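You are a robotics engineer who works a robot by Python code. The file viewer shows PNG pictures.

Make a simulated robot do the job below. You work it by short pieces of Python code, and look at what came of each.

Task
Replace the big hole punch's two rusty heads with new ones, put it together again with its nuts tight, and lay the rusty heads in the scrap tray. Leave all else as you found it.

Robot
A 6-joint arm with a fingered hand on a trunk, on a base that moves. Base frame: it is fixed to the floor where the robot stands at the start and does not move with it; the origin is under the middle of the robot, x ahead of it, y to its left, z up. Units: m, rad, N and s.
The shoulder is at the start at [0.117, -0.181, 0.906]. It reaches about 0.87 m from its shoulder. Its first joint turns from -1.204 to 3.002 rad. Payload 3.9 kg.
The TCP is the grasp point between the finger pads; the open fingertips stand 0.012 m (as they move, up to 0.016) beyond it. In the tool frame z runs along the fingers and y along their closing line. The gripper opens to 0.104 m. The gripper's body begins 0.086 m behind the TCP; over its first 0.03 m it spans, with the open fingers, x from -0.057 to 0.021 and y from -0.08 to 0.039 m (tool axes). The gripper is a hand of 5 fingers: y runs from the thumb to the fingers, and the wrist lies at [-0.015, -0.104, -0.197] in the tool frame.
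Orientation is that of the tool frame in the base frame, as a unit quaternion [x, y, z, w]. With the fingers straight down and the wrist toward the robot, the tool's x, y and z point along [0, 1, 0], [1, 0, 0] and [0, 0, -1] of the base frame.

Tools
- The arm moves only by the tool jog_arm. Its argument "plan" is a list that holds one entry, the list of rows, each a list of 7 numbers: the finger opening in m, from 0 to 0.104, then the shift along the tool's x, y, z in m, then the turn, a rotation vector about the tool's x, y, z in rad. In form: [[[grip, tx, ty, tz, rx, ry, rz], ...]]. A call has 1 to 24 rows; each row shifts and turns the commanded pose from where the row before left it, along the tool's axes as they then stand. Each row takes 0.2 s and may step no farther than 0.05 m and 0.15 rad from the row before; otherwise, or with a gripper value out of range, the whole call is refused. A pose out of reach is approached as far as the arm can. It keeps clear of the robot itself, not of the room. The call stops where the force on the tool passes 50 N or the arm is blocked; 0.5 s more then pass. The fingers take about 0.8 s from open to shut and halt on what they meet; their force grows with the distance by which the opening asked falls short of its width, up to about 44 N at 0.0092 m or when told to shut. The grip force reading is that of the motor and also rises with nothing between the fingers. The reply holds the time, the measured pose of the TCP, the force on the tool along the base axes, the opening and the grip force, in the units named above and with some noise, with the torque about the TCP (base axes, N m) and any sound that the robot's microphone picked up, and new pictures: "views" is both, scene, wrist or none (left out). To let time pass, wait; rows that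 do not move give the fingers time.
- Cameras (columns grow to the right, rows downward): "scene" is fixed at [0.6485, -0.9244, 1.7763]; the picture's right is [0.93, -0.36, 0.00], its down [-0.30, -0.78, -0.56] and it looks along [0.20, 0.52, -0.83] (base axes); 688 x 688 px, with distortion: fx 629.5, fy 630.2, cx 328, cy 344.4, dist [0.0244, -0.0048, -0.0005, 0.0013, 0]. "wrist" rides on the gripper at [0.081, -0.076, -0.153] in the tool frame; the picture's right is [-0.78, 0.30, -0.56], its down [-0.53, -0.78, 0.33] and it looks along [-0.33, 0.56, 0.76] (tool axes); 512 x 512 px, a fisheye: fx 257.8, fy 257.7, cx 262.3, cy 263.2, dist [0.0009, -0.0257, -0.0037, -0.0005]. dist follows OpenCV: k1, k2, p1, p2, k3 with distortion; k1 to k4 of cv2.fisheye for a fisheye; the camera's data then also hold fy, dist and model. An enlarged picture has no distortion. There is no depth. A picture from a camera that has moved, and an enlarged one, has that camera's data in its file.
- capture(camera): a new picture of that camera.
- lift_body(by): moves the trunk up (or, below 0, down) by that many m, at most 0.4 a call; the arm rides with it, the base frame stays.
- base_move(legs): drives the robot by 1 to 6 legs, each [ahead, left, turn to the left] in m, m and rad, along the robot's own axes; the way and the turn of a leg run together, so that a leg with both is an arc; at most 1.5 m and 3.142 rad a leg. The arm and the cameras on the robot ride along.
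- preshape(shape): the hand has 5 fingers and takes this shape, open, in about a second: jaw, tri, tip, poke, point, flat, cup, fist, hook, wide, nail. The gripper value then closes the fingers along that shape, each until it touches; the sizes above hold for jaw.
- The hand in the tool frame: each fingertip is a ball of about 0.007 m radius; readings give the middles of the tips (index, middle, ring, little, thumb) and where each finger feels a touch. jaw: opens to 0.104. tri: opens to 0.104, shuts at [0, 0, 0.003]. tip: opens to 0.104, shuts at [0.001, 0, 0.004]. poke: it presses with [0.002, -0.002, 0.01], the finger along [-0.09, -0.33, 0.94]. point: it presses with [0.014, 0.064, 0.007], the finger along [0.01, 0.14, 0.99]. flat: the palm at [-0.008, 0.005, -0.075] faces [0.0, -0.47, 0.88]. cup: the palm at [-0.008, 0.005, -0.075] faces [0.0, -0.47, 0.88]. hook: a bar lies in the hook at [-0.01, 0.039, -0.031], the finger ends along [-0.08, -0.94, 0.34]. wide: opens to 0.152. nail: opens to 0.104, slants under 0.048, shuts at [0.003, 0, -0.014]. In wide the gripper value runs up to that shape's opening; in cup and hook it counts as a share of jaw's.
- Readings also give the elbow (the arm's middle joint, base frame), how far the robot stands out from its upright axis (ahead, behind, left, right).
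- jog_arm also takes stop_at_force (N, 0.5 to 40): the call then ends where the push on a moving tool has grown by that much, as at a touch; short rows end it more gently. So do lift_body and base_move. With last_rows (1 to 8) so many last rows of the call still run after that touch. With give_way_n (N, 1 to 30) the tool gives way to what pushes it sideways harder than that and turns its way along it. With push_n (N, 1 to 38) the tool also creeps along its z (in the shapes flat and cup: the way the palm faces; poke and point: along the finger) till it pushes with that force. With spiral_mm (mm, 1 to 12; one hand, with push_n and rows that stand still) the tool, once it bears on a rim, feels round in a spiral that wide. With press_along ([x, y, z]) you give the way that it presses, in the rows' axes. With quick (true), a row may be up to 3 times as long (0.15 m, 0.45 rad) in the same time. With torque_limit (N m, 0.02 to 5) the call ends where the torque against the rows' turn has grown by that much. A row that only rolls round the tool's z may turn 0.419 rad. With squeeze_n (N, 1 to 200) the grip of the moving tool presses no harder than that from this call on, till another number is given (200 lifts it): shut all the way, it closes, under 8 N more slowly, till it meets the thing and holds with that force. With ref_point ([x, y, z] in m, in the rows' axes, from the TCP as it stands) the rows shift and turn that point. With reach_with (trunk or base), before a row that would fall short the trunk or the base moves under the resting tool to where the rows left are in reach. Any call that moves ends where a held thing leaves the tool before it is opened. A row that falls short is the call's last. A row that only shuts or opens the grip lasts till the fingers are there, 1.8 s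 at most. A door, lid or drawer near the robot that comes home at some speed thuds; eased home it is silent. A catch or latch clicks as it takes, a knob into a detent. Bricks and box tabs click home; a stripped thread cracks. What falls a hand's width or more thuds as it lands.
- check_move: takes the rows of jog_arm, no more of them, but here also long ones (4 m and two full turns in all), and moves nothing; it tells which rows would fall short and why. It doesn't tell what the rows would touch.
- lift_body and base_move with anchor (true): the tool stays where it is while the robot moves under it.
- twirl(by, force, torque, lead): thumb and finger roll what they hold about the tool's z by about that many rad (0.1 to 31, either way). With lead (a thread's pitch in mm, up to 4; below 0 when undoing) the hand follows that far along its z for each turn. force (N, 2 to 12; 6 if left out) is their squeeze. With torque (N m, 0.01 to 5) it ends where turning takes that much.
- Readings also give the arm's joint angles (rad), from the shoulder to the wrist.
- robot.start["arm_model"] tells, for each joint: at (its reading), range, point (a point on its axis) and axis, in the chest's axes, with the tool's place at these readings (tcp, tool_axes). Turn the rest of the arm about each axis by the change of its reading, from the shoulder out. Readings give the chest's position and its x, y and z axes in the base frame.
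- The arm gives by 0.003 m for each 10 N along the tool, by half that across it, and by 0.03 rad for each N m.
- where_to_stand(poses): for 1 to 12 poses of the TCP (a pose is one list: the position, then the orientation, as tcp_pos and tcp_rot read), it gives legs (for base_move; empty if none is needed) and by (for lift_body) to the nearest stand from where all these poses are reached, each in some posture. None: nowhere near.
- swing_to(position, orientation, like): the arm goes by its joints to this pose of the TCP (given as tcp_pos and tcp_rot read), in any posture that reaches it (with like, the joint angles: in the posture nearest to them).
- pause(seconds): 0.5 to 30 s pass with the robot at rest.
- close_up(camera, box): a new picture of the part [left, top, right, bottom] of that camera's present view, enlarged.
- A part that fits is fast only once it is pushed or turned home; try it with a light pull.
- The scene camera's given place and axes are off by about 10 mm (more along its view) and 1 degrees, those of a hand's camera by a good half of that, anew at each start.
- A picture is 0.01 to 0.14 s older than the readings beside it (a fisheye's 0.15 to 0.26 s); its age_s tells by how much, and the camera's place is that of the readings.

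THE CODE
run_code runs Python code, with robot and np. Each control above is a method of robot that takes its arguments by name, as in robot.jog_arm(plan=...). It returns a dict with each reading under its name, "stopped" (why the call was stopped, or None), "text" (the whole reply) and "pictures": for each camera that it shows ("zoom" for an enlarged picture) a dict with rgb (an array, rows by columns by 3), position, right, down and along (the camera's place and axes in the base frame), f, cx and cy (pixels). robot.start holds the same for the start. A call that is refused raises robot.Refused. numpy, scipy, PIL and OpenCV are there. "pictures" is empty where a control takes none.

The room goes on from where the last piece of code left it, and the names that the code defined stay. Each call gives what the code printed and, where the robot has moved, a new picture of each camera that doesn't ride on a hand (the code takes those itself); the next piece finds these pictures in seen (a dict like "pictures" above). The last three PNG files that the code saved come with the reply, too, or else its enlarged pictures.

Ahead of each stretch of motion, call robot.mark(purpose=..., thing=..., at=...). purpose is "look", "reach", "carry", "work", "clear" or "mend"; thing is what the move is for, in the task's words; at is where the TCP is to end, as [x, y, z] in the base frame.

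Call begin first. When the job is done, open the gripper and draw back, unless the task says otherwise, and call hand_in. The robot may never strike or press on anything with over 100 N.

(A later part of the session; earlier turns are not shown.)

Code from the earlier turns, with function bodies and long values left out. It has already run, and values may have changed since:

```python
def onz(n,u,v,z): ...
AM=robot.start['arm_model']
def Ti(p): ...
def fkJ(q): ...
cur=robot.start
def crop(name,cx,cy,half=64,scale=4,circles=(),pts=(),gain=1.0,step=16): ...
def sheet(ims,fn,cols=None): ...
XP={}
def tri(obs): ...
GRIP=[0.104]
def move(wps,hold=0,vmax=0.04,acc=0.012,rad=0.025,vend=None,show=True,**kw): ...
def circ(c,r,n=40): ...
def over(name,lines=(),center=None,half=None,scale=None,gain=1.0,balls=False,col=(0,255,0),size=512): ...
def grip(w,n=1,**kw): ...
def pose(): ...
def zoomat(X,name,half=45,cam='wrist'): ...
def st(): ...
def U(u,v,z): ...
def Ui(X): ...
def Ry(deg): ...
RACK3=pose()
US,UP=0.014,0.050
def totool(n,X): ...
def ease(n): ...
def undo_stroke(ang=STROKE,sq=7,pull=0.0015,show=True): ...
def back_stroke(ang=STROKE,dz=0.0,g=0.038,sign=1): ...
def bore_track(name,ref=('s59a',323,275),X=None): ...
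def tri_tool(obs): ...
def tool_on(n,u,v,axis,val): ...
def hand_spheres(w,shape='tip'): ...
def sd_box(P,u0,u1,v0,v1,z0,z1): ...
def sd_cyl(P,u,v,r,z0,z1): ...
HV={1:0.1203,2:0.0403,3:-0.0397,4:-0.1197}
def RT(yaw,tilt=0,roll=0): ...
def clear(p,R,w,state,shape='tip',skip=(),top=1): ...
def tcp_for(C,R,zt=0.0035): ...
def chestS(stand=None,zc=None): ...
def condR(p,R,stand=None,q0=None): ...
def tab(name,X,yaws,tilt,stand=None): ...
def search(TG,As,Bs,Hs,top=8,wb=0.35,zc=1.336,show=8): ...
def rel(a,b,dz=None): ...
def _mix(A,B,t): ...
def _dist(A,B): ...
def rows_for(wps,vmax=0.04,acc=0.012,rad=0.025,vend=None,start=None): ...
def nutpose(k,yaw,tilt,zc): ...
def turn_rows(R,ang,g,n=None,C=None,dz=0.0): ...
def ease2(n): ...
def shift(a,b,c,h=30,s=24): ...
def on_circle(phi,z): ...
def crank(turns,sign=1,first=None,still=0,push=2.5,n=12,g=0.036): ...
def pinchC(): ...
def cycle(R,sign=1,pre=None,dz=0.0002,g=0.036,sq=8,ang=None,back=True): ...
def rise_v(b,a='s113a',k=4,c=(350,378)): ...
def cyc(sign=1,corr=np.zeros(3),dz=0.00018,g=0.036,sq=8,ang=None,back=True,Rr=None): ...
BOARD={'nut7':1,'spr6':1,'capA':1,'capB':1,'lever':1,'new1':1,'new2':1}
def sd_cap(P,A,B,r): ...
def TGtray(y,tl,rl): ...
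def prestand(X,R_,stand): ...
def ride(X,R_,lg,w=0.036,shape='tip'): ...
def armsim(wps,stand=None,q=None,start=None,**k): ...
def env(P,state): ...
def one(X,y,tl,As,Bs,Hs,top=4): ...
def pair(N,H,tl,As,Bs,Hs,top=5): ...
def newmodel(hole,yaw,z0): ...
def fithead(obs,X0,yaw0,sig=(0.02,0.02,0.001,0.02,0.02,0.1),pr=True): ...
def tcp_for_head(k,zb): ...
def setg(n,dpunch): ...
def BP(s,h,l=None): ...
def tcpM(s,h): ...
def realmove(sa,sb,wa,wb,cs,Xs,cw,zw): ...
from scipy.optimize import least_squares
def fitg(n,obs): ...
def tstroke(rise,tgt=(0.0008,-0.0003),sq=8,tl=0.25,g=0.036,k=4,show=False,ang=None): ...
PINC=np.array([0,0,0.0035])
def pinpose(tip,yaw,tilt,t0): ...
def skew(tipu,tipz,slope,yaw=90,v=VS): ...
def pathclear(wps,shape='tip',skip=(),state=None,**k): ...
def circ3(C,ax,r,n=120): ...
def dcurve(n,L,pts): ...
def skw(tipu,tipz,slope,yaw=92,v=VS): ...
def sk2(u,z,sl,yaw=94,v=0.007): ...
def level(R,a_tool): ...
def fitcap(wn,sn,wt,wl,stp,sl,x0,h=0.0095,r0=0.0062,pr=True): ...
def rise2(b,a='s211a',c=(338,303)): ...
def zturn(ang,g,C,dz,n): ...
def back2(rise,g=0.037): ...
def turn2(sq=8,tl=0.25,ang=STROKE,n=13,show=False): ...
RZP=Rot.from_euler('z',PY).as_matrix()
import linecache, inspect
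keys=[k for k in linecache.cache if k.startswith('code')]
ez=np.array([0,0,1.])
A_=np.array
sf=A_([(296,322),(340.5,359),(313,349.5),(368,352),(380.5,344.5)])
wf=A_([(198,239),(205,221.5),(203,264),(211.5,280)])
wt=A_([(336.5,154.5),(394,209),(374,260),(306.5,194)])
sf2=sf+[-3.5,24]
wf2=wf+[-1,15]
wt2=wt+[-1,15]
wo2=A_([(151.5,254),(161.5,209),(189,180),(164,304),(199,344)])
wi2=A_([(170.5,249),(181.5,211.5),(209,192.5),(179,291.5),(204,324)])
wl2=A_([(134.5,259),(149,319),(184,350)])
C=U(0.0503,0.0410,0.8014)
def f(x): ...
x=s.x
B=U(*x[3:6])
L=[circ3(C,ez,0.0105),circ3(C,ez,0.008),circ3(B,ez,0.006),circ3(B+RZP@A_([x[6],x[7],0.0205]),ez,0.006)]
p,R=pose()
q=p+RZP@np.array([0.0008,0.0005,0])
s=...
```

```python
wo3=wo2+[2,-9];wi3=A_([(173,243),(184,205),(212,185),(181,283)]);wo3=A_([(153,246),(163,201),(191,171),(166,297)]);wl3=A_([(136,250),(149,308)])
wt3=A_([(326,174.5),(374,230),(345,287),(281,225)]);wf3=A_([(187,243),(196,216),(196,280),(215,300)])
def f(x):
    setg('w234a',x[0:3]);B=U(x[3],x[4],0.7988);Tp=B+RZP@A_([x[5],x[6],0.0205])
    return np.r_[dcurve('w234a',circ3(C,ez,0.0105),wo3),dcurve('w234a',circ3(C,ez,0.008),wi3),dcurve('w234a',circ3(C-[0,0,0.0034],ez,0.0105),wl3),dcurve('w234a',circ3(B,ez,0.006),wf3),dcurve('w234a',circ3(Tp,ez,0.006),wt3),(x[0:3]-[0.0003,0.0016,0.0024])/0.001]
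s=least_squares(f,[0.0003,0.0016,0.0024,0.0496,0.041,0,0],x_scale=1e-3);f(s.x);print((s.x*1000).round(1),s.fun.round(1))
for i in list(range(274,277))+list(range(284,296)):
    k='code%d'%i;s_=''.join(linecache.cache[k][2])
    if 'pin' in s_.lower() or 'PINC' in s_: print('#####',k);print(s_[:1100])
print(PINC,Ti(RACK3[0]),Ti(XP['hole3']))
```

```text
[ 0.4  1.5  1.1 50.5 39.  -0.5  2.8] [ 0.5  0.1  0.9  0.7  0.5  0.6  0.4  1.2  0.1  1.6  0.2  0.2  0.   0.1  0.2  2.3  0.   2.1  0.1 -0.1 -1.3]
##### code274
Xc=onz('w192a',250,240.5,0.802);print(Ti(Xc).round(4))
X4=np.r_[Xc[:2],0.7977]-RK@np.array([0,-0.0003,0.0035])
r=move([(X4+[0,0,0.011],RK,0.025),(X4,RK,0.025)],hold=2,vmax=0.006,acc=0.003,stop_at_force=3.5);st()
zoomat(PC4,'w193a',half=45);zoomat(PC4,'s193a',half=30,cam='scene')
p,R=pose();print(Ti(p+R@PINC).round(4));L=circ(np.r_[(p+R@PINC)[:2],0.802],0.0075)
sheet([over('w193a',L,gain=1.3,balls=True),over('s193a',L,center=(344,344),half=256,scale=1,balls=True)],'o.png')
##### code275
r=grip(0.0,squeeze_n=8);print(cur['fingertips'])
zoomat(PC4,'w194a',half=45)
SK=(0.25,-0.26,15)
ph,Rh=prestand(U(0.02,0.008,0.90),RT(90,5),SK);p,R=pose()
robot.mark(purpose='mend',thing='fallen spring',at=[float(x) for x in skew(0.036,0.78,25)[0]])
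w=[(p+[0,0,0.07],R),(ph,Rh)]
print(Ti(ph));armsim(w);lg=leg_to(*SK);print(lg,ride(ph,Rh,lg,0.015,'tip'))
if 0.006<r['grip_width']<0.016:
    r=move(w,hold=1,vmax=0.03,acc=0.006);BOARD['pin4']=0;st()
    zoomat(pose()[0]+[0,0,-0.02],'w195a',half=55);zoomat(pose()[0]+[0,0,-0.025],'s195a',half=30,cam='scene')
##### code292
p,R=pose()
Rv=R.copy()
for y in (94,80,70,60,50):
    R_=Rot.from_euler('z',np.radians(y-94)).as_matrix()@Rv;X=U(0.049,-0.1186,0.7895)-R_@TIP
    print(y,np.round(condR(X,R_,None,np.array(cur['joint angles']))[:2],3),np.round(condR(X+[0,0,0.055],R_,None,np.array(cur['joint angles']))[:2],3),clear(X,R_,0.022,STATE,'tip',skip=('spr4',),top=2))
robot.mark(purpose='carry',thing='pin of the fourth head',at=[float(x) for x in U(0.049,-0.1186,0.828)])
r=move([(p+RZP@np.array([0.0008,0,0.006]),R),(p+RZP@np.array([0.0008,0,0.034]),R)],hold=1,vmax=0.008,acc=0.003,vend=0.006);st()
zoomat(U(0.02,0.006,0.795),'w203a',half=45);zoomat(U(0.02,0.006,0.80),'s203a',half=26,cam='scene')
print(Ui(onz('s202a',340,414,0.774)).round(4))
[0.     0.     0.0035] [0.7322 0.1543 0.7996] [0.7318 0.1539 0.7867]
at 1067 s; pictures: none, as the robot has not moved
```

```python
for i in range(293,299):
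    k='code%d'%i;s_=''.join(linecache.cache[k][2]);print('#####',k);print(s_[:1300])
STATE={2:'hns',4:'hnsp'}
q0=np.array(cur['joint angles'])
for y in range(-100,101,10):
    R_=Ry(y);X=U(0.0503,0.041,0.8275)
    print(y,clear(X,R_,0.025,STATE,'tip',skip=('spr2',),top=1),round(condR(X,R_,None,q0)[0],3),round(condR(X+[0,0,0.05],R_,None,q0)[0],3),'| rack',clear(RACK3[0]-[0,0,0.001],R_,0.026,STATE,'tip',skip=('pin3',)),np.round(condR(RACK3[0],R_,None,q0)[:2],3))
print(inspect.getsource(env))
```

```text
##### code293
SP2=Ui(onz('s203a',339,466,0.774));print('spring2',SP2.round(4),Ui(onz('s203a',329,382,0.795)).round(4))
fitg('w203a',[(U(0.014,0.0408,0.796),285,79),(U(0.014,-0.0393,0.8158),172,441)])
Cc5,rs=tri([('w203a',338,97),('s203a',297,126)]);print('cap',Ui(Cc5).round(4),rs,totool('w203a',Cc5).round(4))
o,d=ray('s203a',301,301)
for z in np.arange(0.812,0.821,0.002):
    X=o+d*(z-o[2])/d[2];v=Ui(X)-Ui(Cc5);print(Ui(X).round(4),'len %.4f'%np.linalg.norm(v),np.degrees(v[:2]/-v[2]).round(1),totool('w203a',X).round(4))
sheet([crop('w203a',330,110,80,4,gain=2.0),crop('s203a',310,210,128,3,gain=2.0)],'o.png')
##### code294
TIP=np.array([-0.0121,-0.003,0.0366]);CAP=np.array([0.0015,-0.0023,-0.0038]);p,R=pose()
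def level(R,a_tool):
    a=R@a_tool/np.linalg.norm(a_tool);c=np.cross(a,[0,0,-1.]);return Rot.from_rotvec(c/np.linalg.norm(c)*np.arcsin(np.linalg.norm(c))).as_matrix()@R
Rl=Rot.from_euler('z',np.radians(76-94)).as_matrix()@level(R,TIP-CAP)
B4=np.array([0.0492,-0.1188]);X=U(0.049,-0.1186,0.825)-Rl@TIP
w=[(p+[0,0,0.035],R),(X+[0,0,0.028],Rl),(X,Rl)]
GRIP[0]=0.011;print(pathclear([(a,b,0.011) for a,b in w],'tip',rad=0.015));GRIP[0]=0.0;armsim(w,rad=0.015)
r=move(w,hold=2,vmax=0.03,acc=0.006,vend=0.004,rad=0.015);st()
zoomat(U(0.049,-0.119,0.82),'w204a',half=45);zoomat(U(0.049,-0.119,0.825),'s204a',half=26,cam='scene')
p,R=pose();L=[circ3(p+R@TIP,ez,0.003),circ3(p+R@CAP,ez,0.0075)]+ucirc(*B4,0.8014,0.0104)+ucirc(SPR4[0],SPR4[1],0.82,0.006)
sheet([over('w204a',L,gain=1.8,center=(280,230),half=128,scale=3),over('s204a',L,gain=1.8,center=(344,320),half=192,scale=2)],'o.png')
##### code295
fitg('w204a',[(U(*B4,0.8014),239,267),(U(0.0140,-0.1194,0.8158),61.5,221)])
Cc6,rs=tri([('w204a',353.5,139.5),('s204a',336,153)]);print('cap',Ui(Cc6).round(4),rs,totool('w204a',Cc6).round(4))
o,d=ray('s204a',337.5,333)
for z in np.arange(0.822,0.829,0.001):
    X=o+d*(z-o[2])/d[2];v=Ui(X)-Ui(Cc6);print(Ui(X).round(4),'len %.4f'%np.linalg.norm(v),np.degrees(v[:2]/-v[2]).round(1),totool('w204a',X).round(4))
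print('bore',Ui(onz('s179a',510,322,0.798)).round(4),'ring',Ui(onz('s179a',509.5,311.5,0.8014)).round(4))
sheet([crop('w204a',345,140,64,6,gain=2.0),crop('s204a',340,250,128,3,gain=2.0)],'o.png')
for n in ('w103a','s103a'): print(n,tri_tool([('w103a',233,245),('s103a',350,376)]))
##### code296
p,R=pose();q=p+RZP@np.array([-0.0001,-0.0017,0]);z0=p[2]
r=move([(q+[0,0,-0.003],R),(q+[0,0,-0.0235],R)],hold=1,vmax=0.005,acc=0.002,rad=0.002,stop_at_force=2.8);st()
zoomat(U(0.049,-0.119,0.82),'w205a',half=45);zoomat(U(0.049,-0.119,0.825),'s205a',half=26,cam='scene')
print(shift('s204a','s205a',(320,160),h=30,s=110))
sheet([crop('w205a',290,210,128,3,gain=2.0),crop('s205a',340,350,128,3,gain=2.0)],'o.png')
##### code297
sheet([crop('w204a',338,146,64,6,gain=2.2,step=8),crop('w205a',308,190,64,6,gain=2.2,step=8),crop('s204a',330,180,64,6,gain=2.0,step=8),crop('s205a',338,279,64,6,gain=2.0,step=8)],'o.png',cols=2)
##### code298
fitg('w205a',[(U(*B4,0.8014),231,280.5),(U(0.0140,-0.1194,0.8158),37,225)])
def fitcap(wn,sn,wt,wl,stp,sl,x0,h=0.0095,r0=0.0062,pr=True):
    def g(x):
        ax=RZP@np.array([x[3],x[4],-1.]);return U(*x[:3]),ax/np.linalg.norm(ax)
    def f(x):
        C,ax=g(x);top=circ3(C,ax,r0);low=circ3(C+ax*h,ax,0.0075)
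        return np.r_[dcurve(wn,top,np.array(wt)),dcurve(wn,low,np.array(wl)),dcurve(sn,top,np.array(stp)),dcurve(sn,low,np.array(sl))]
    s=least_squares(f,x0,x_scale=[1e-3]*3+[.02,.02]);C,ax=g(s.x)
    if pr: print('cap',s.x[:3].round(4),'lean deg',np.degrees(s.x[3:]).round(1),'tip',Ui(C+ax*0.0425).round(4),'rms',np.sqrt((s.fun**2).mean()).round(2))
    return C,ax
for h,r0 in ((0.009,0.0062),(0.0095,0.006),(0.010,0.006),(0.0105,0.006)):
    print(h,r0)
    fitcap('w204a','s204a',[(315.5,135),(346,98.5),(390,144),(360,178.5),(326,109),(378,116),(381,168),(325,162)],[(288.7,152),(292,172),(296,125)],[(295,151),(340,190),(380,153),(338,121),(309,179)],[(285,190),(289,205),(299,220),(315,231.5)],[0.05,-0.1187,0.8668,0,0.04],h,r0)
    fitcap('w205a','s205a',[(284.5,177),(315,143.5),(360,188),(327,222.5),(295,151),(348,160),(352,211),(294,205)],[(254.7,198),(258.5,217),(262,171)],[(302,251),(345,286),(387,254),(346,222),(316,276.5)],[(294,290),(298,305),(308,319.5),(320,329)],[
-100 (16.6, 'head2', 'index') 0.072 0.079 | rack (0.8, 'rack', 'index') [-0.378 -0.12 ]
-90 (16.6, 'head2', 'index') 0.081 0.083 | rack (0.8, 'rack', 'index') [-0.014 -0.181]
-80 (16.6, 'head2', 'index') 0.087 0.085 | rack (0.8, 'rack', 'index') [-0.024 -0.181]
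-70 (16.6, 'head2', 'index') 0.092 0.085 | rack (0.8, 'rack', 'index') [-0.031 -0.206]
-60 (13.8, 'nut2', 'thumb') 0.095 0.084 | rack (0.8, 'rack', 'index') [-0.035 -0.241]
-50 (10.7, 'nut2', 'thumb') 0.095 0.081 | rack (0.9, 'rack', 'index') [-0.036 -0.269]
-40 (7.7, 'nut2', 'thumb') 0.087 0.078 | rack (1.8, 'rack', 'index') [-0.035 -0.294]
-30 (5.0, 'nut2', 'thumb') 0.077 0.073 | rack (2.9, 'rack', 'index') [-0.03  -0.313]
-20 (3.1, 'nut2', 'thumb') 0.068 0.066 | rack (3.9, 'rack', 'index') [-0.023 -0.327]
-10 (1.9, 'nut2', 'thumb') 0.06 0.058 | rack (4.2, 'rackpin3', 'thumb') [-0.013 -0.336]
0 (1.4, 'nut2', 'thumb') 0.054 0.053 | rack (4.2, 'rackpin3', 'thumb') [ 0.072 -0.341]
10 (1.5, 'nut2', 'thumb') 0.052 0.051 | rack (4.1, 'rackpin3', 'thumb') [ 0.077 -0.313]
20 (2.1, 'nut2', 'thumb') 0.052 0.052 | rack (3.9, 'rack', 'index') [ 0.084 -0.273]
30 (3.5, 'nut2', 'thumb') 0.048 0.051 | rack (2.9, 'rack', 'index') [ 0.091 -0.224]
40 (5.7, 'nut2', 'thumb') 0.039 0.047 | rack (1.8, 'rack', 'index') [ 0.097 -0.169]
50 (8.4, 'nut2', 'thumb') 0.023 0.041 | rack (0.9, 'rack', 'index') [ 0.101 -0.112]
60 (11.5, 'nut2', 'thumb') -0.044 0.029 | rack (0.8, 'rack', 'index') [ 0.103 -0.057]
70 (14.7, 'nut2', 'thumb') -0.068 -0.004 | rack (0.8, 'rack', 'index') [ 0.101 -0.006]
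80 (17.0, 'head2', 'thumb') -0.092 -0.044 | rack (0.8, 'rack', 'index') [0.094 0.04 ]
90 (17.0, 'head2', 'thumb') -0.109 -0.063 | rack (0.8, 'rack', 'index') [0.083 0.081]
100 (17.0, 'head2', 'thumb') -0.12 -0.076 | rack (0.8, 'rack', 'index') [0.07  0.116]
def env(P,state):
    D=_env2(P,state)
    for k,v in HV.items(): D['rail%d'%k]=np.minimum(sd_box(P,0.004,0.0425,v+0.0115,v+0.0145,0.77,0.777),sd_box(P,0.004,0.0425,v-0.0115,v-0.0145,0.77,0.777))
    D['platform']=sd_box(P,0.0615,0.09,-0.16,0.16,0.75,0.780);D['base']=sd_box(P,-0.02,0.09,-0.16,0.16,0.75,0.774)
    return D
at 1067 s; pictures: none, as the robot has not moved
```

```python
RK3=Ry(78);PC3=np.r_[(0.5*(RACK3[0]+RACK3[1]@PINC)+0.5*XP['hole3'])[:2],0.7977];PT=np.array([0,-0.0003,0.0037])
X3=PC3-RK3@PT;p,R=pose()
w=[(p+[0,0,0.055],R,0.019),(U(0.055,0.17,0.893),Ry(15),0.026),(X3+[0,0,0.065],RK3,0.026),(X3+[0,0,0.018],RK3,0.026)]
print(pathclear(w,'tri',vend=0.006,skip=('spr2',)));armsim(w);print(clear(X3,RK3,0.026,STATE,'tri',top=4))
print(pathclear(w[:1],'tri',vend=0.006))
```

```text
(22, (7.9, 'nut2', 'thumb'))
Traceback (most recent call last):
  File "code335", line 4, in <module>
    print(pathclear(w,'tri',vend=0.006,skip=('spr2',)));armsim(w);print(clear(X3,RK3,0.026,STATE,'tri',top=4))
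                                                        ~~~~~~^^^
  File "code173", line 7, in armsim
    p=p+R@np.array(r[1:4]);R=R@Rot.from_rotvec(r[4:]).as_matrix();q0=q;q,e=ik(p,R,C,CR,q);P=np.array([Ti(C+CR@x) for x in fkJ(q)[3]])
                                                                           ~~^^^^^^^^^^^^
  File "code10", line 17, in ik
    pp,RR,J,_p=fkJ(q)
               ~~~^^^
  File "code10", line 10, in fkJ
    P.append(R@PT[i]+t);A.append(R@AXn[i])
             ~^~~~~~
ValueError: matmul: Input operand 1 does not have enough dimensions (has 0, gufunc core with signature (n?,k),(k,m?)->(n?,m?) requires 1)
at 1067 s; pictures: none, as the robot has not moved
```

```python
PT=np.array(AM['point']);PIN_T=np.array([0,-0.0003,0.0037])
C2=C.copy()
print(np.round(Ti(chestS(None)[0]+chestS(None)[1]@fkJ(np.array(cur['joint angles']))[0]),4),Ti(pose()[0]).round(4))
X3=PC3-RK3@PIN_T;p,R=pose()
w=[(p+[0,0,0.055],R,0.019),(U(0.055,0.17,0.893),Ry(15),0.026),(X3+[0,0,0.065],RK3,0.026),(X3+[0,0,0.018],RK3,0.026)]
print(pathclear(w,'tri',vend=0.006,skip=('spr2',)));armsim(w);print(clear(X3,RK3,0.026,STATE,'tri',top=4))
print(pathclear(w[:1],'tri',vend=0.006))
# which globals do my helpers use?
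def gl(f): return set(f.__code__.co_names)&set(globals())
used=set()
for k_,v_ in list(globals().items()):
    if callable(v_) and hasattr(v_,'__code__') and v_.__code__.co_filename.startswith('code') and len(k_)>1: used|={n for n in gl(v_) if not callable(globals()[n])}
print(sorted(used))
```

```text
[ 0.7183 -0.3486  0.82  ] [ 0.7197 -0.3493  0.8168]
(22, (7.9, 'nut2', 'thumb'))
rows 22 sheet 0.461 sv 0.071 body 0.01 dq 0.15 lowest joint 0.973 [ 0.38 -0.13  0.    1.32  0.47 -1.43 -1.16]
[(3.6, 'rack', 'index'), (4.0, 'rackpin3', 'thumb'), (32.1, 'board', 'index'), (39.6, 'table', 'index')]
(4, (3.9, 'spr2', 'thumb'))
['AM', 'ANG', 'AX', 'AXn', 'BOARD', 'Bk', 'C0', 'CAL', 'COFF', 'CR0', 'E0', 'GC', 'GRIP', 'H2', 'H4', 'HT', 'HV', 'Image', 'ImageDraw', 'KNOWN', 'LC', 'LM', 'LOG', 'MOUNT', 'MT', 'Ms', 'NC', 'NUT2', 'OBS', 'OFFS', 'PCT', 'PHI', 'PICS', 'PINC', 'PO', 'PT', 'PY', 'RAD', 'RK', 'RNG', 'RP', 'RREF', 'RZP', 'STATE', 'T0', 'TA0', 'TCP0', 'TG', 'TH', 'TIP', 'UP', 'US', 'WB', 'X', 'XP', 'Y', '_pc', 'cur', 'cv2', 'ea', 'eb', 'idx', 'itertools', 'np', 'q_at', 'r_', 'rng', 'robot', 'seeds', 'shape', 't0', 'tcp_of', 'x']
at 1067 s; pictures: none, as the robot has not moved
```

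```python
robot.mark(purpose='reach',thing='pin of the second head',at=[float(x) for x in X3])
r=move(w,hold=2,vmax=0.044,acc=0.010,vend=0.006,squeeze_n=8);st()
zoomat(PC3+[0,0,0.008],'w235a',half=45);zoomat(PC3+[0,0,0.008],'s235a',half=30,cam='scene');zoomat(U(UP-0.008,HV[2],0.81),'s235b',half=12,cam='scene')
p,R=pose();L=circ(np.r_[(p+R@PIN_T)[:2],0.802],0.0075)
sheet([over('w235a',L,gain=1.3,balls=True),over('s235a',L,center=(344,344),half=256,scale=1,balls=True),over('s235b',[circ3(C2,ez,0.008),circ3(C2+[0,0,0.018],ez,0.006)],center=C2+[0,0,0.008],half=128,scale=2,gain=1.5)],'o.png')
```

```text
t 1072.2 stopped None | tcp [0.6372 0.3951 0.8168] tab [0.7337 0.1541 0.8168] yaw 78.1 z [ 0.002  0.    -1.   ] | F [-0.3, 0.4, -0.6] T [0.01, -0.05, -0.02] | grip 0.0246 0.1 | q [0.379, -0.129, 0.0, 1.321, 0.468, -1.433, -1.161]
   > mean force: [0.09, -0.19, 0.14]
   > joints allow a turn about the tool's z of: [0.175, -0.873]
pose [0.7338 0.1546 0.8171] yaw 78.08 z [ 0.0009  0.0002 -1.    ] d [-0.7  1.4 -0. ] tips [[0.0076, 0.0203, 0.0047], [-0.0001, -0.0206, 0.0029]]
at 1072 s; pictures: scene, s235a.png, s235b.png, o.png
```

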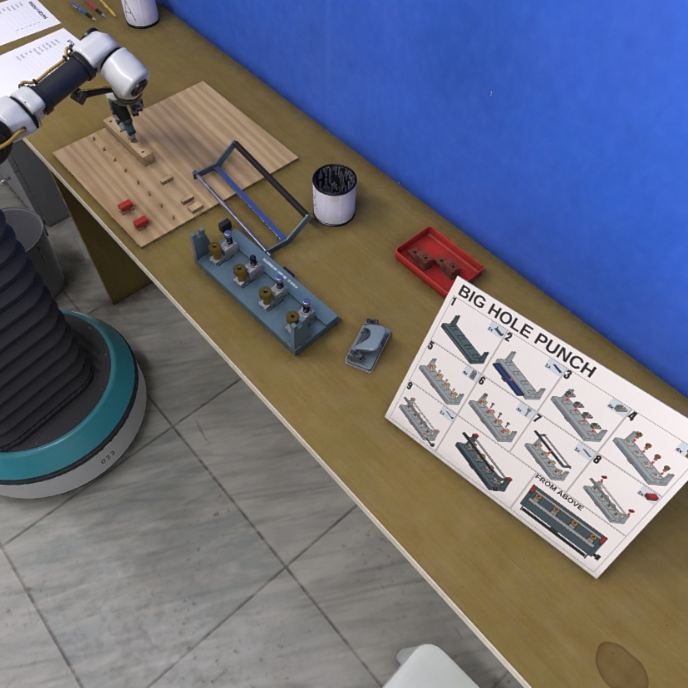

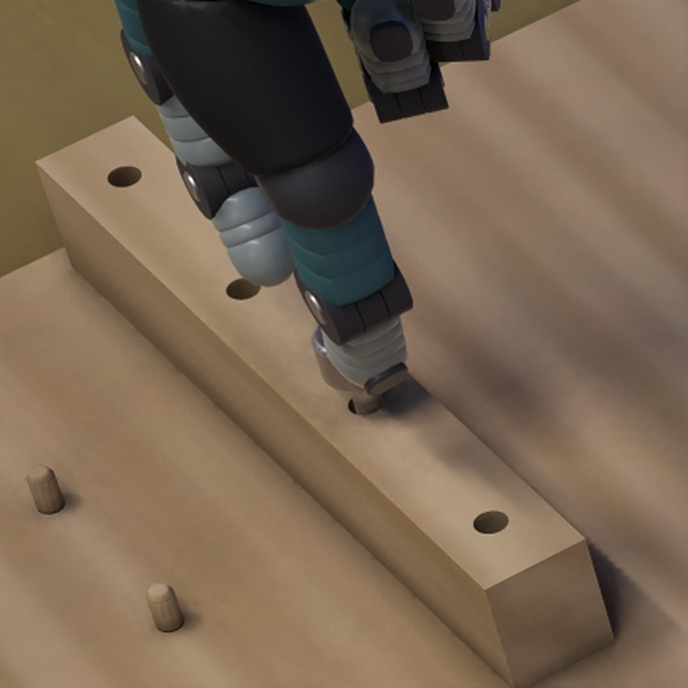

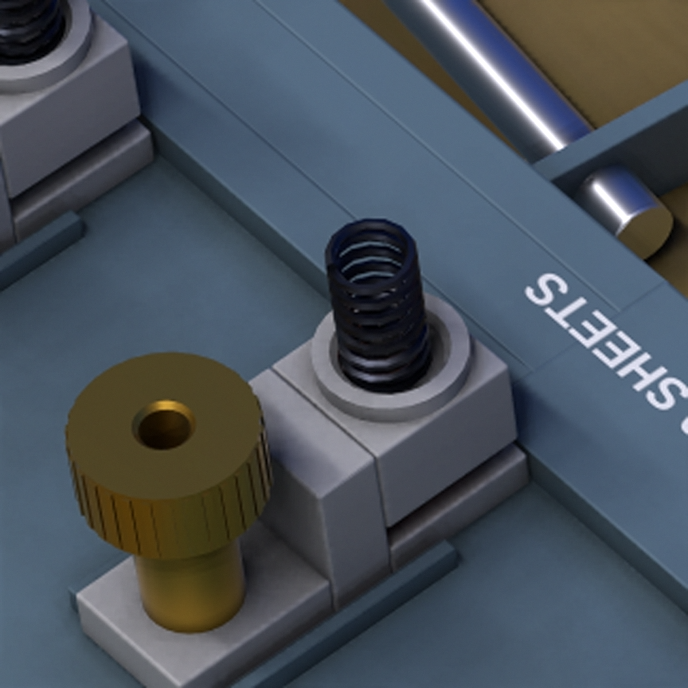

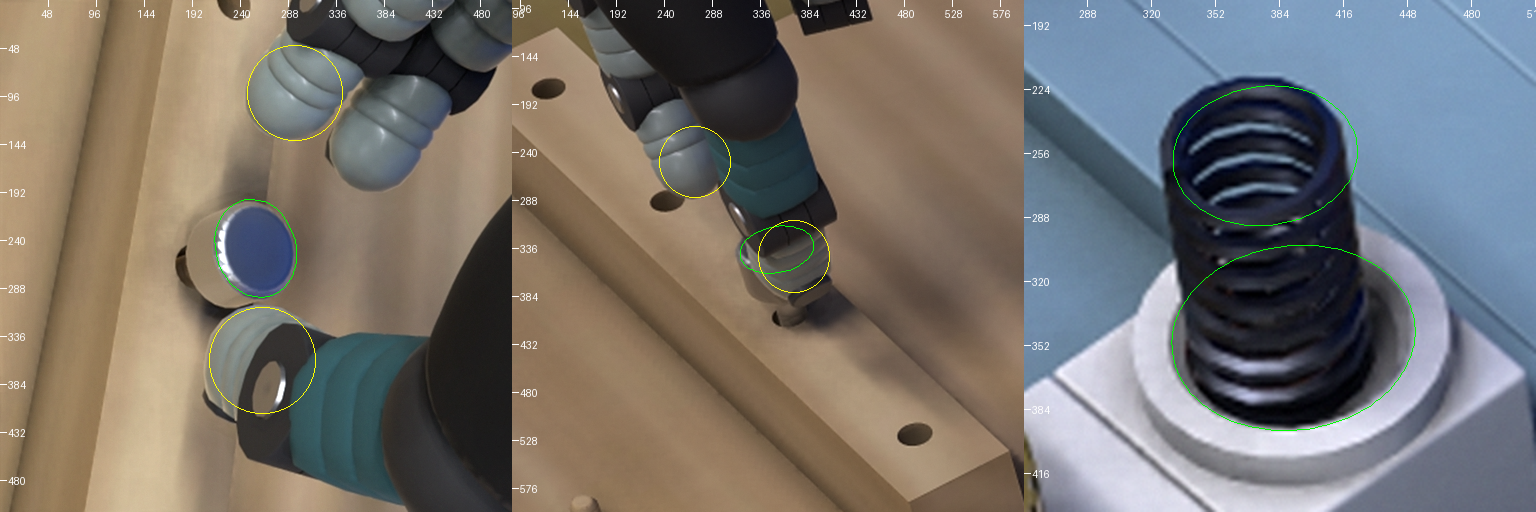

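```python
Xc=onz('w235a',259,248.5,0.802);print(Ti(Xc).round(4),Ti(PC3).round(4))
X3=np.r_[Xc[:2],0.7975]-RK3@PIN_T
r=move([(X3+[0,0,0.010],RK3,0.025),(X3,RK3,0.025)],hold=2,vmax=0.006,acc=0.003,stop_at_force=3.5);st()
zoomat(PC3,'w236a',half=45);zoomat(PC3,'s236a',half=30,cam='scene')
p,R=pose();print(Ti(p+R@PIN_T).round(4));L=circ(np.r_[(p+R@PIN_T)[:2],0.802],0.0075)
sheet([over('w236a',L,gain=1.3,balls=True),over('s236a',L,center=(344,344),half=256,scale=1,balls=True)],'o.png')
```

```text
[0.7343 0.1543 0.802 ] [0.732  0.1541 0.7977]
t 1073.6 stopped None | tcp [0.6374 0.3959 0.8028] tab [0.7342 0.1548 0.8028] yaw 78.1 z [ 0.002  0.    -1.   ] | F [0.3, -0.2, 0.0] T [-0.02, 0.01, 0.0] | grip 0.0246 0.0 | q [0.386, -0.124, 0.0, 1.264, 0.476, -1.388, -1.185]
   > mean force: [0.29, 0.02, -0.32]
   > joints allow a turn about the tool's z of: [0.175, -0.873]
pose [0.7346 0.1553 0.8025] yaw 78.01 z [ 0.002   0.0003 -1.    ] d [-0.6  0.6 -1.5] tips [[0.0076, 0.0203, 0.0047], [-0.0001, -0.0206, 0.0029]]
[0.7345 0.155  0.7988]
at 1074 s; pictures: scene, w236a.png, s236a.png, o.png
```

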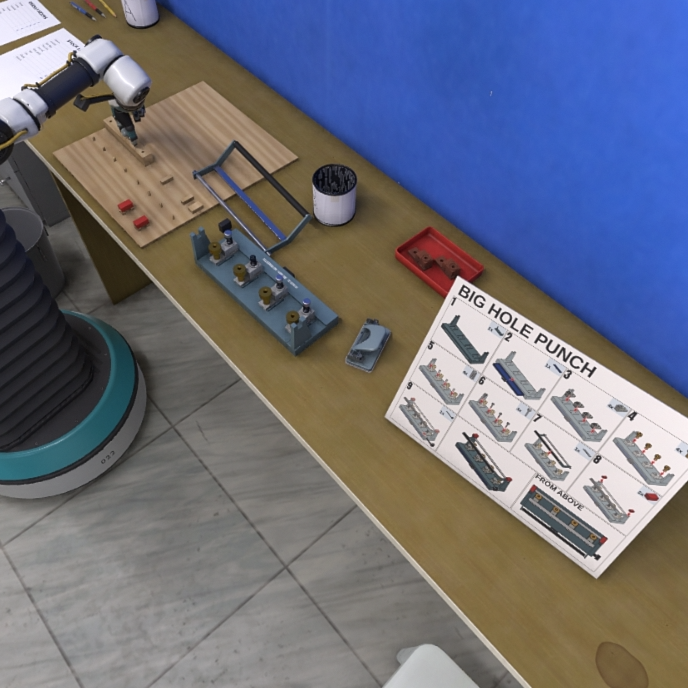

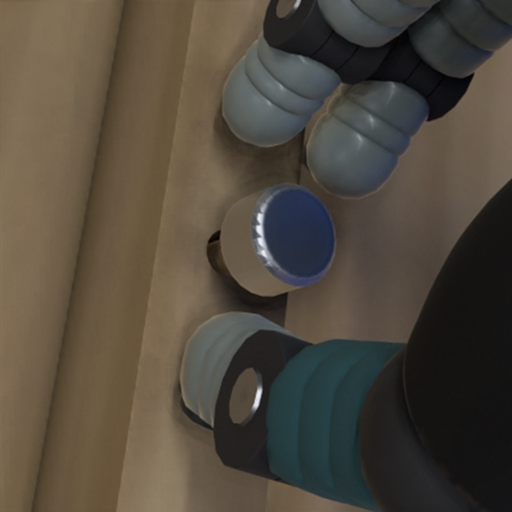

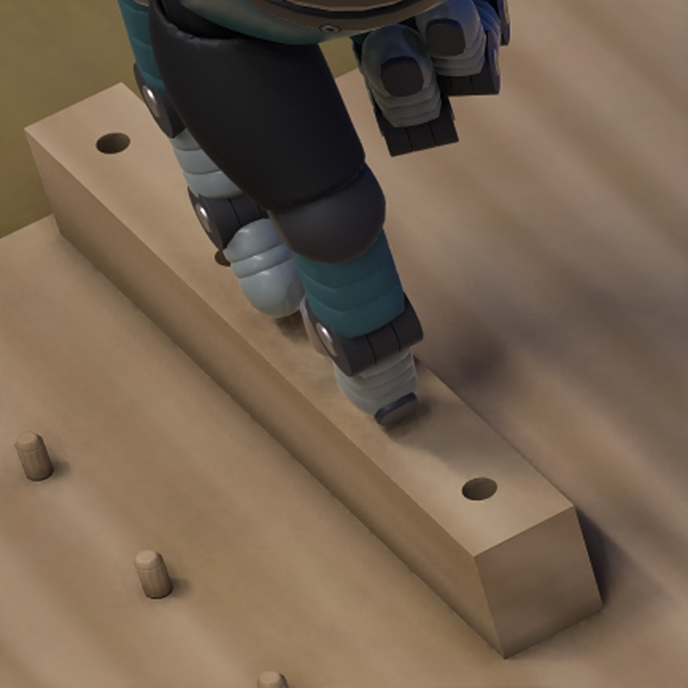

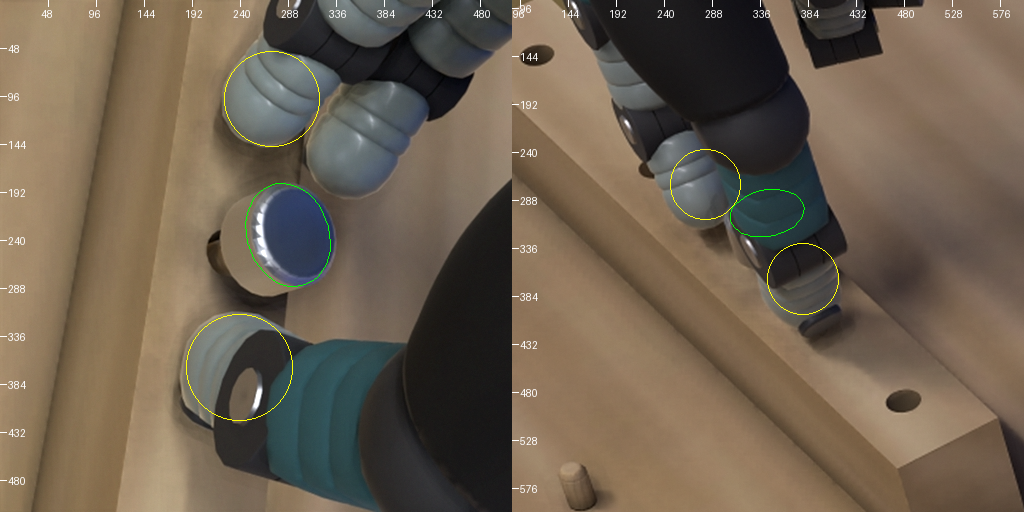

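```python
r=grip(0.0,squeeze_n=7);print(cur['fingertips'],cur['touch']);st()
zoomat(PC3,'w237a',half=45)
sheet([crop('w236a',256,240,128,3,gain=1.5),crop('w237a',256,240,128,3,gain=1.5)],'o.png')
```

```text
t 1074.8 stopped None | tcp [0.6374 0.396  0.803 ] tab [0.7342 0.1549 0.803 ] yaw 78.1 z [ 0.002  0.    -1.   ] | F [-1.0, 0.1, 0.2] T [-0.03, -0.01, 0.0] | grip 0.0075 4.7 | q [0.384, -0.124, 0.0, 1.265, 0.476, -1.388, -1.185]
   > mean force: [-0.16, -0.15, 0.23]
   > touch: [[0.0055, 0.0062, 0.0046], [-0.0043, 0.0058, 0.0048], -, -, [0.0013, -0.0064, 0.003]]
   > joints allow a turn about the tool's z of: [0.175, -0.873]
[[0.0099, 0.0101, 0.0034], [-0.0093, 0.0103, 0.0036], [-0.0244, -0.0065, -0.0558], [-0.0364, -0.0094, -0.0628], [0.0003, -0.0131, 0.003]] [[0.0055, 0.0062, 0.0046], [-0.0043, 0.0058, 0.0048], None, None, [0.0013, -0.0064, 0.003]]
pose [0.7346 0.1554 0.8027] yaw 78.01 z [ 0.0024  0.0002 -1.    ] d [-0.5  0.5 -1.5] tips [[0.0099, 0.0101, 0.0034], [0.0003, -0.0131, 0.003]]
at 1075 s; pictures: scene, w237a.png, o.png
```

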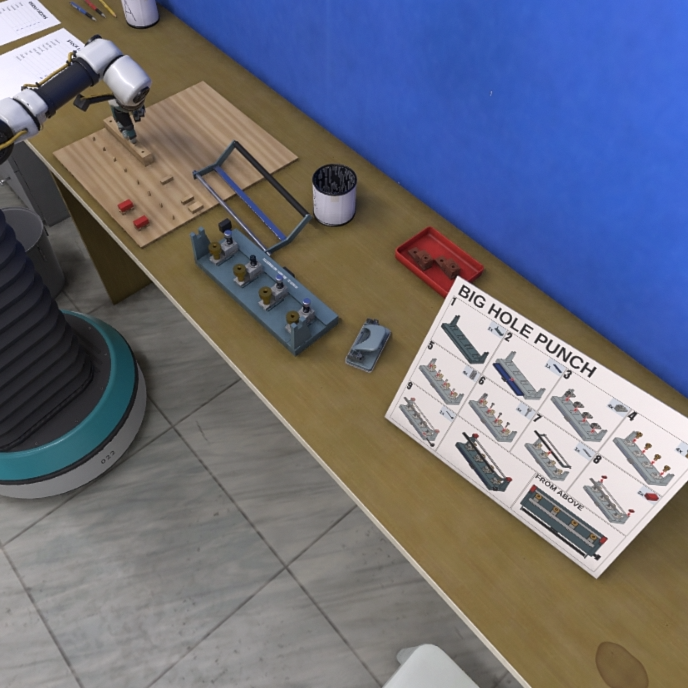

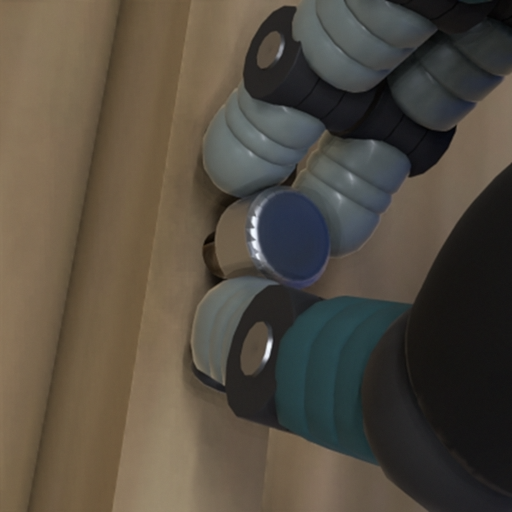

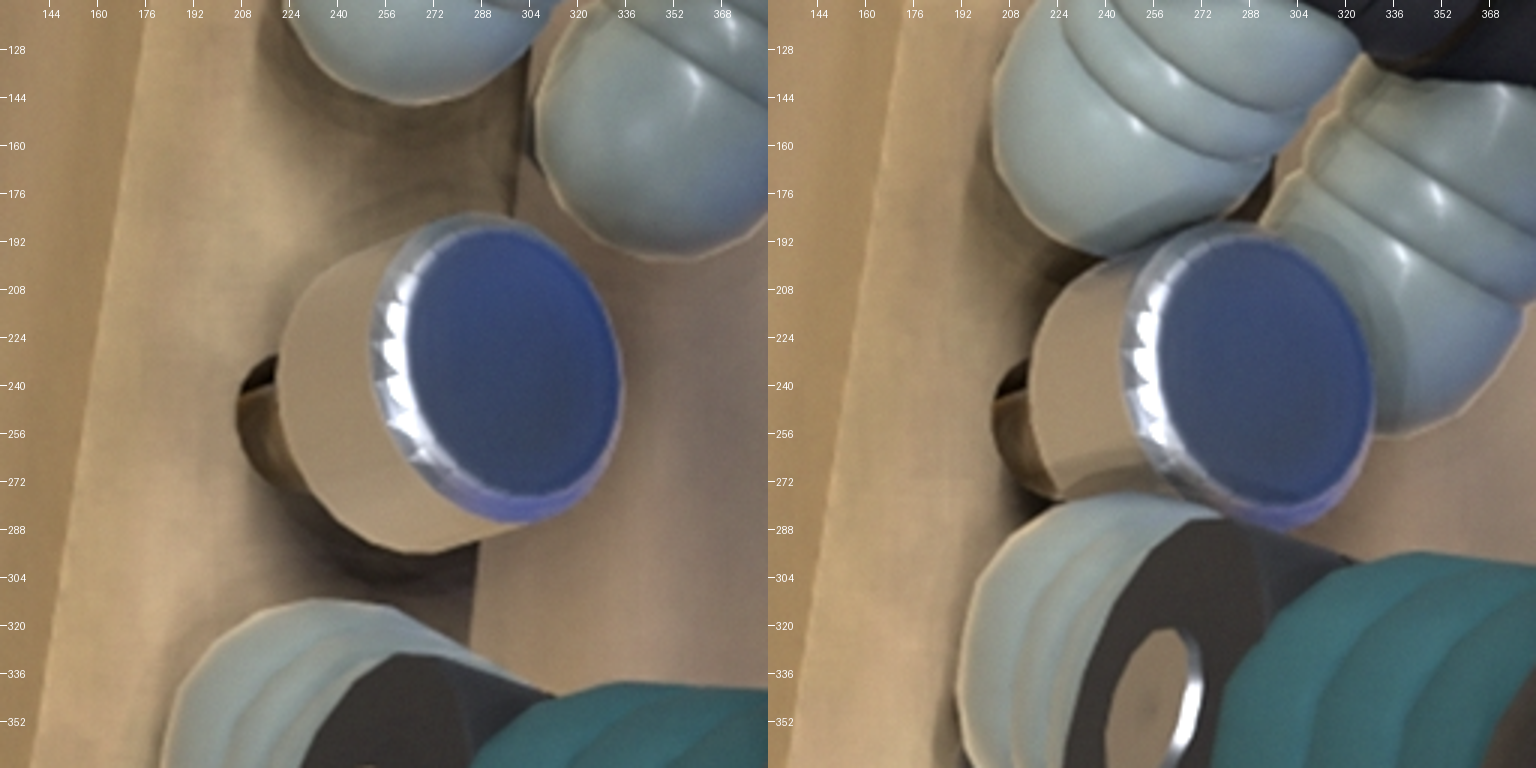

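```python
TIP2=np.array([0.0,0.0,0.0425]);RP2=Ry(-42);B2=np.array([0.0501,0.0413])
X=U(*B2,0.826)-RP2@TIP2;p,R=pose()
w=[(p+[0,0,0.085],R),(U(0.055,0.19,0.905),Ry(10)),(X+[0,0,0.03],RP2),(X,RP2)]
GRIP[0]=0.011;print(pathclear([(a,b,0.011) for a,b in w],'tri',skip=('rackpin3','rack')));GRIP[0]=0.0;armsim(w)
robot.mark(purpose='carry',thing='pin of the second head',at=[float(x) for x in U(*B2,0.829)])
r=move(w,hold=2,vmax=0.038,acc=0.006,vend=0.004);BOARD['pin3']=0;st();print(cur['fingertips'],cur['touch'])
zoomat(U(*B2,0.825),'w238a',half=45);zoomat(U(*B2,0.825),'s238a',half=26,cam='scene')
p,R=pose();L=[circ3(p+R@TIP2,ez,0.003),circ3(C2,ez,0.0105),circ3(U(*B2,0.8195),ez,0.006)]
sheet([over('w238a',L,gain=1.8,center=(256,256),half=128,scale=3),over('s238a',L,gain=1.8,center=(344,344),half=192,scale=2)],'o.png')
```

```text
(21, (37.6, 'spr2', 'middle'))
rows 21 sheet 0.461 sv 0.067 body 0.01 dq 0.17 lowest joint 0.968 [-0.08  0.76  0.    1.51  0.22 -1.06  1.04]
t 1080.1 stopped None | tcp [ 0.7939 -0.0854  0.8742] tab [ 0.7172 -0.351   0.8742] yaw -42.1 z [ 0.001 -0.004 -1.   ] | F [0.0, -0.6, -1.0] T [0.01, -0.02, 0.01] | grip 0.0067 6.6 | q [-0.105, 0.784, 0.0, 1.553, 0.216, -1.087, 1.07]
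   > touch: [[0.0056, 0.005, 0.0041], [-0.0054, 0.0049, 0.0021], -, -, [-0.0001, -0.0067, 0.0035]]
   > joints allow a turn about the tool's z of: [1.745, -1.92]
t 1080.8 stopped None | tcp [ 0.7929 -0.0849  0.8693] tab [ 0.7164 -0.3502  0.8693] yaw -42.1 z [ 0.001 -0.004 -1.   ] | F [0.7, -0.4, -0.4] T [0.02, -0.02, 0.03] | grip 0.0069 7.2 | q [-0.103, 0.775, 0.0, 1.541, 0.209, -1.075, 1.065]
   > mean force: [-0.11, 0.51, -0.53]
   > touch: [[0.0047, 0.0044, 0.0042], [-0.0052, 0.0063, 0.0028], -, -, [0.0004, -0.0069, 0.0035]]
   > joints allow a turn about the tool's z of: [1.745, -1.92]
pose [ 0.7162 -0.3509  0.8693] yaw -42.07 z [-0.0021 -0.0051 -1.    ] d [-1.5 -0.3 -1. ] tips [[0.0083, 0.0092, 0.0042], [-0.0004, -0.0131, 0.0026]]
[[0.0083, 0.0092, 0.0042], [-0.01, 0.0087, 0.0038], [-0.0249, -0.0051, -0.065], [-0.0373, -0.0064, -0.071], [-0.0004, -0.0131, 0.0026]] [[0.0047, 0.0044, 0.0042], [-0.0052, 0.0063, 0.0028], None, None, [0.0004, -0.0069, 0.0035]]
at 1081 s; pictures: scene, w238a.png, s238a.png, o.png
```

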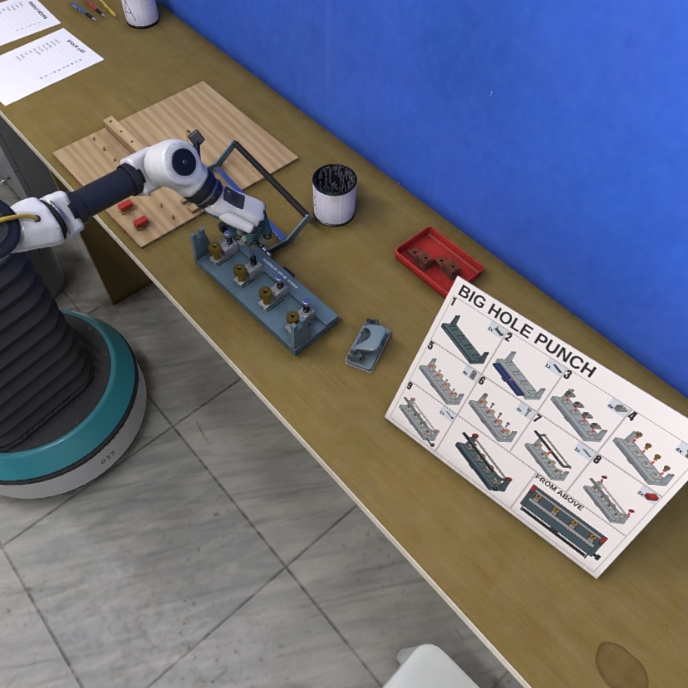

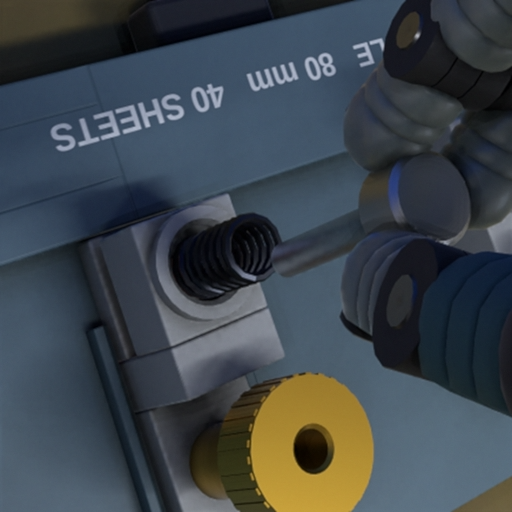

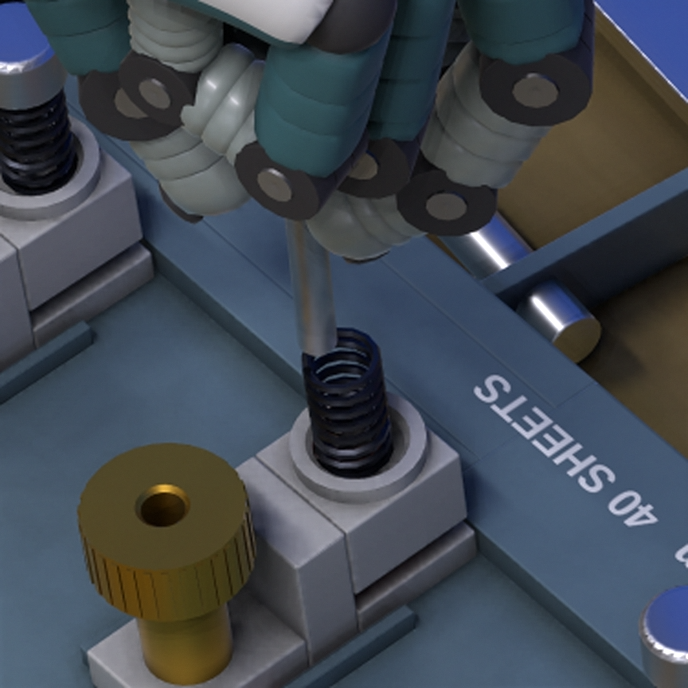

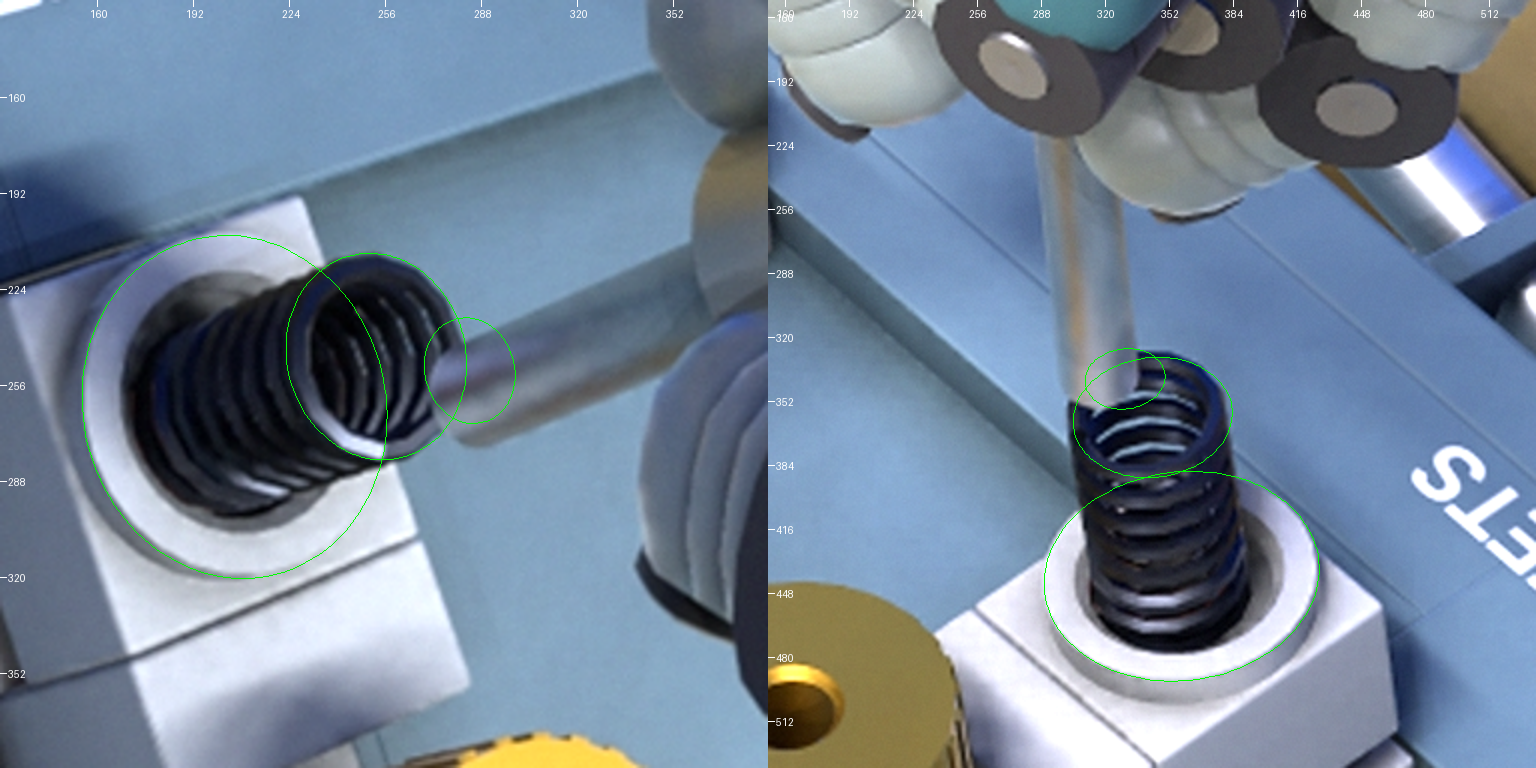

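```python
fitg('w238a',[(C2,206,263),(U(*Ui(onz('s238a',163,505,0.8157))),314,448)])
print('nut',Ui(onz('s238a',163,505,0.8157)).round(4),'ring',Ui(onz('s238a',358.5,439,0.8014)).round(4))
St,rs=tri([('w238a',252.5,246),('s238a',342,357.5)]);print('spring top',Ui(St).round(4),rs)
for wp_,sp_ in (((285,259),(318,342)),((283,260),(318.5,344)),((287,258),(318,340))):
    Tp,rs=tri([('w238a',*wp_),('s238a',*sp_)]);print('tip',Ui(Tp).round(4),rs,totool('w238a',Tp).round(4))
for z in (0.868,0.869,0.870,0.871): Xc=onz('w238a',433,196,z);print('cap',Ui(Xc).round(4),totool('w238a',Xc).round(4))
zoomat(U(*B2,0.835),'w238b',half=28);zoomat(U(*B2,0.828),'s238b',half=12,cam='scene')
sheet([crop('w238a',360,230,128,3,gain=2.0),crop('s238b',344,330,128,3,gain=1.6)],'o.png')
```

```text
cam shift mm [0.  0.2 0.4] res [ 0.7 -0.5 -0.6  0.4]
nut [0.014  0.0405 0.8157] ring [0.0504 0.041  0.8014]
spring top [0.0501 0.0416 0.8199] [0.0001, 0.0001]
tip [0.046  0.0409 0.8273] [0.0002, 0.0002] [-0.0007 -0.0014  0.0424]
tip [0.046  0.0409 0.8267] [0.0001, 0.0001] [-0.0006 -0.0015  0.043 ]
tip [0.046  0.0408 0.8278] [0.0002, 0.0002] [-0.0008 -0.0013  0.0419]
cap [0.0478 0.0381 0.868 ] [-0.0016  0.0018  0.0017]
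cap [0.0478 0.0389 0.869 ] [-0.0011  0.0013  0.0007]
cap [0.0478 0.0397 0.87  ] [-0.0005  0.0007 -0.0003]
cap [0.0478 0.0405 0.871 ] [ 0.0001  0.0002 -0.0013]
at 1081 s; pictures: w238b.png, s238b.png, o.png
```

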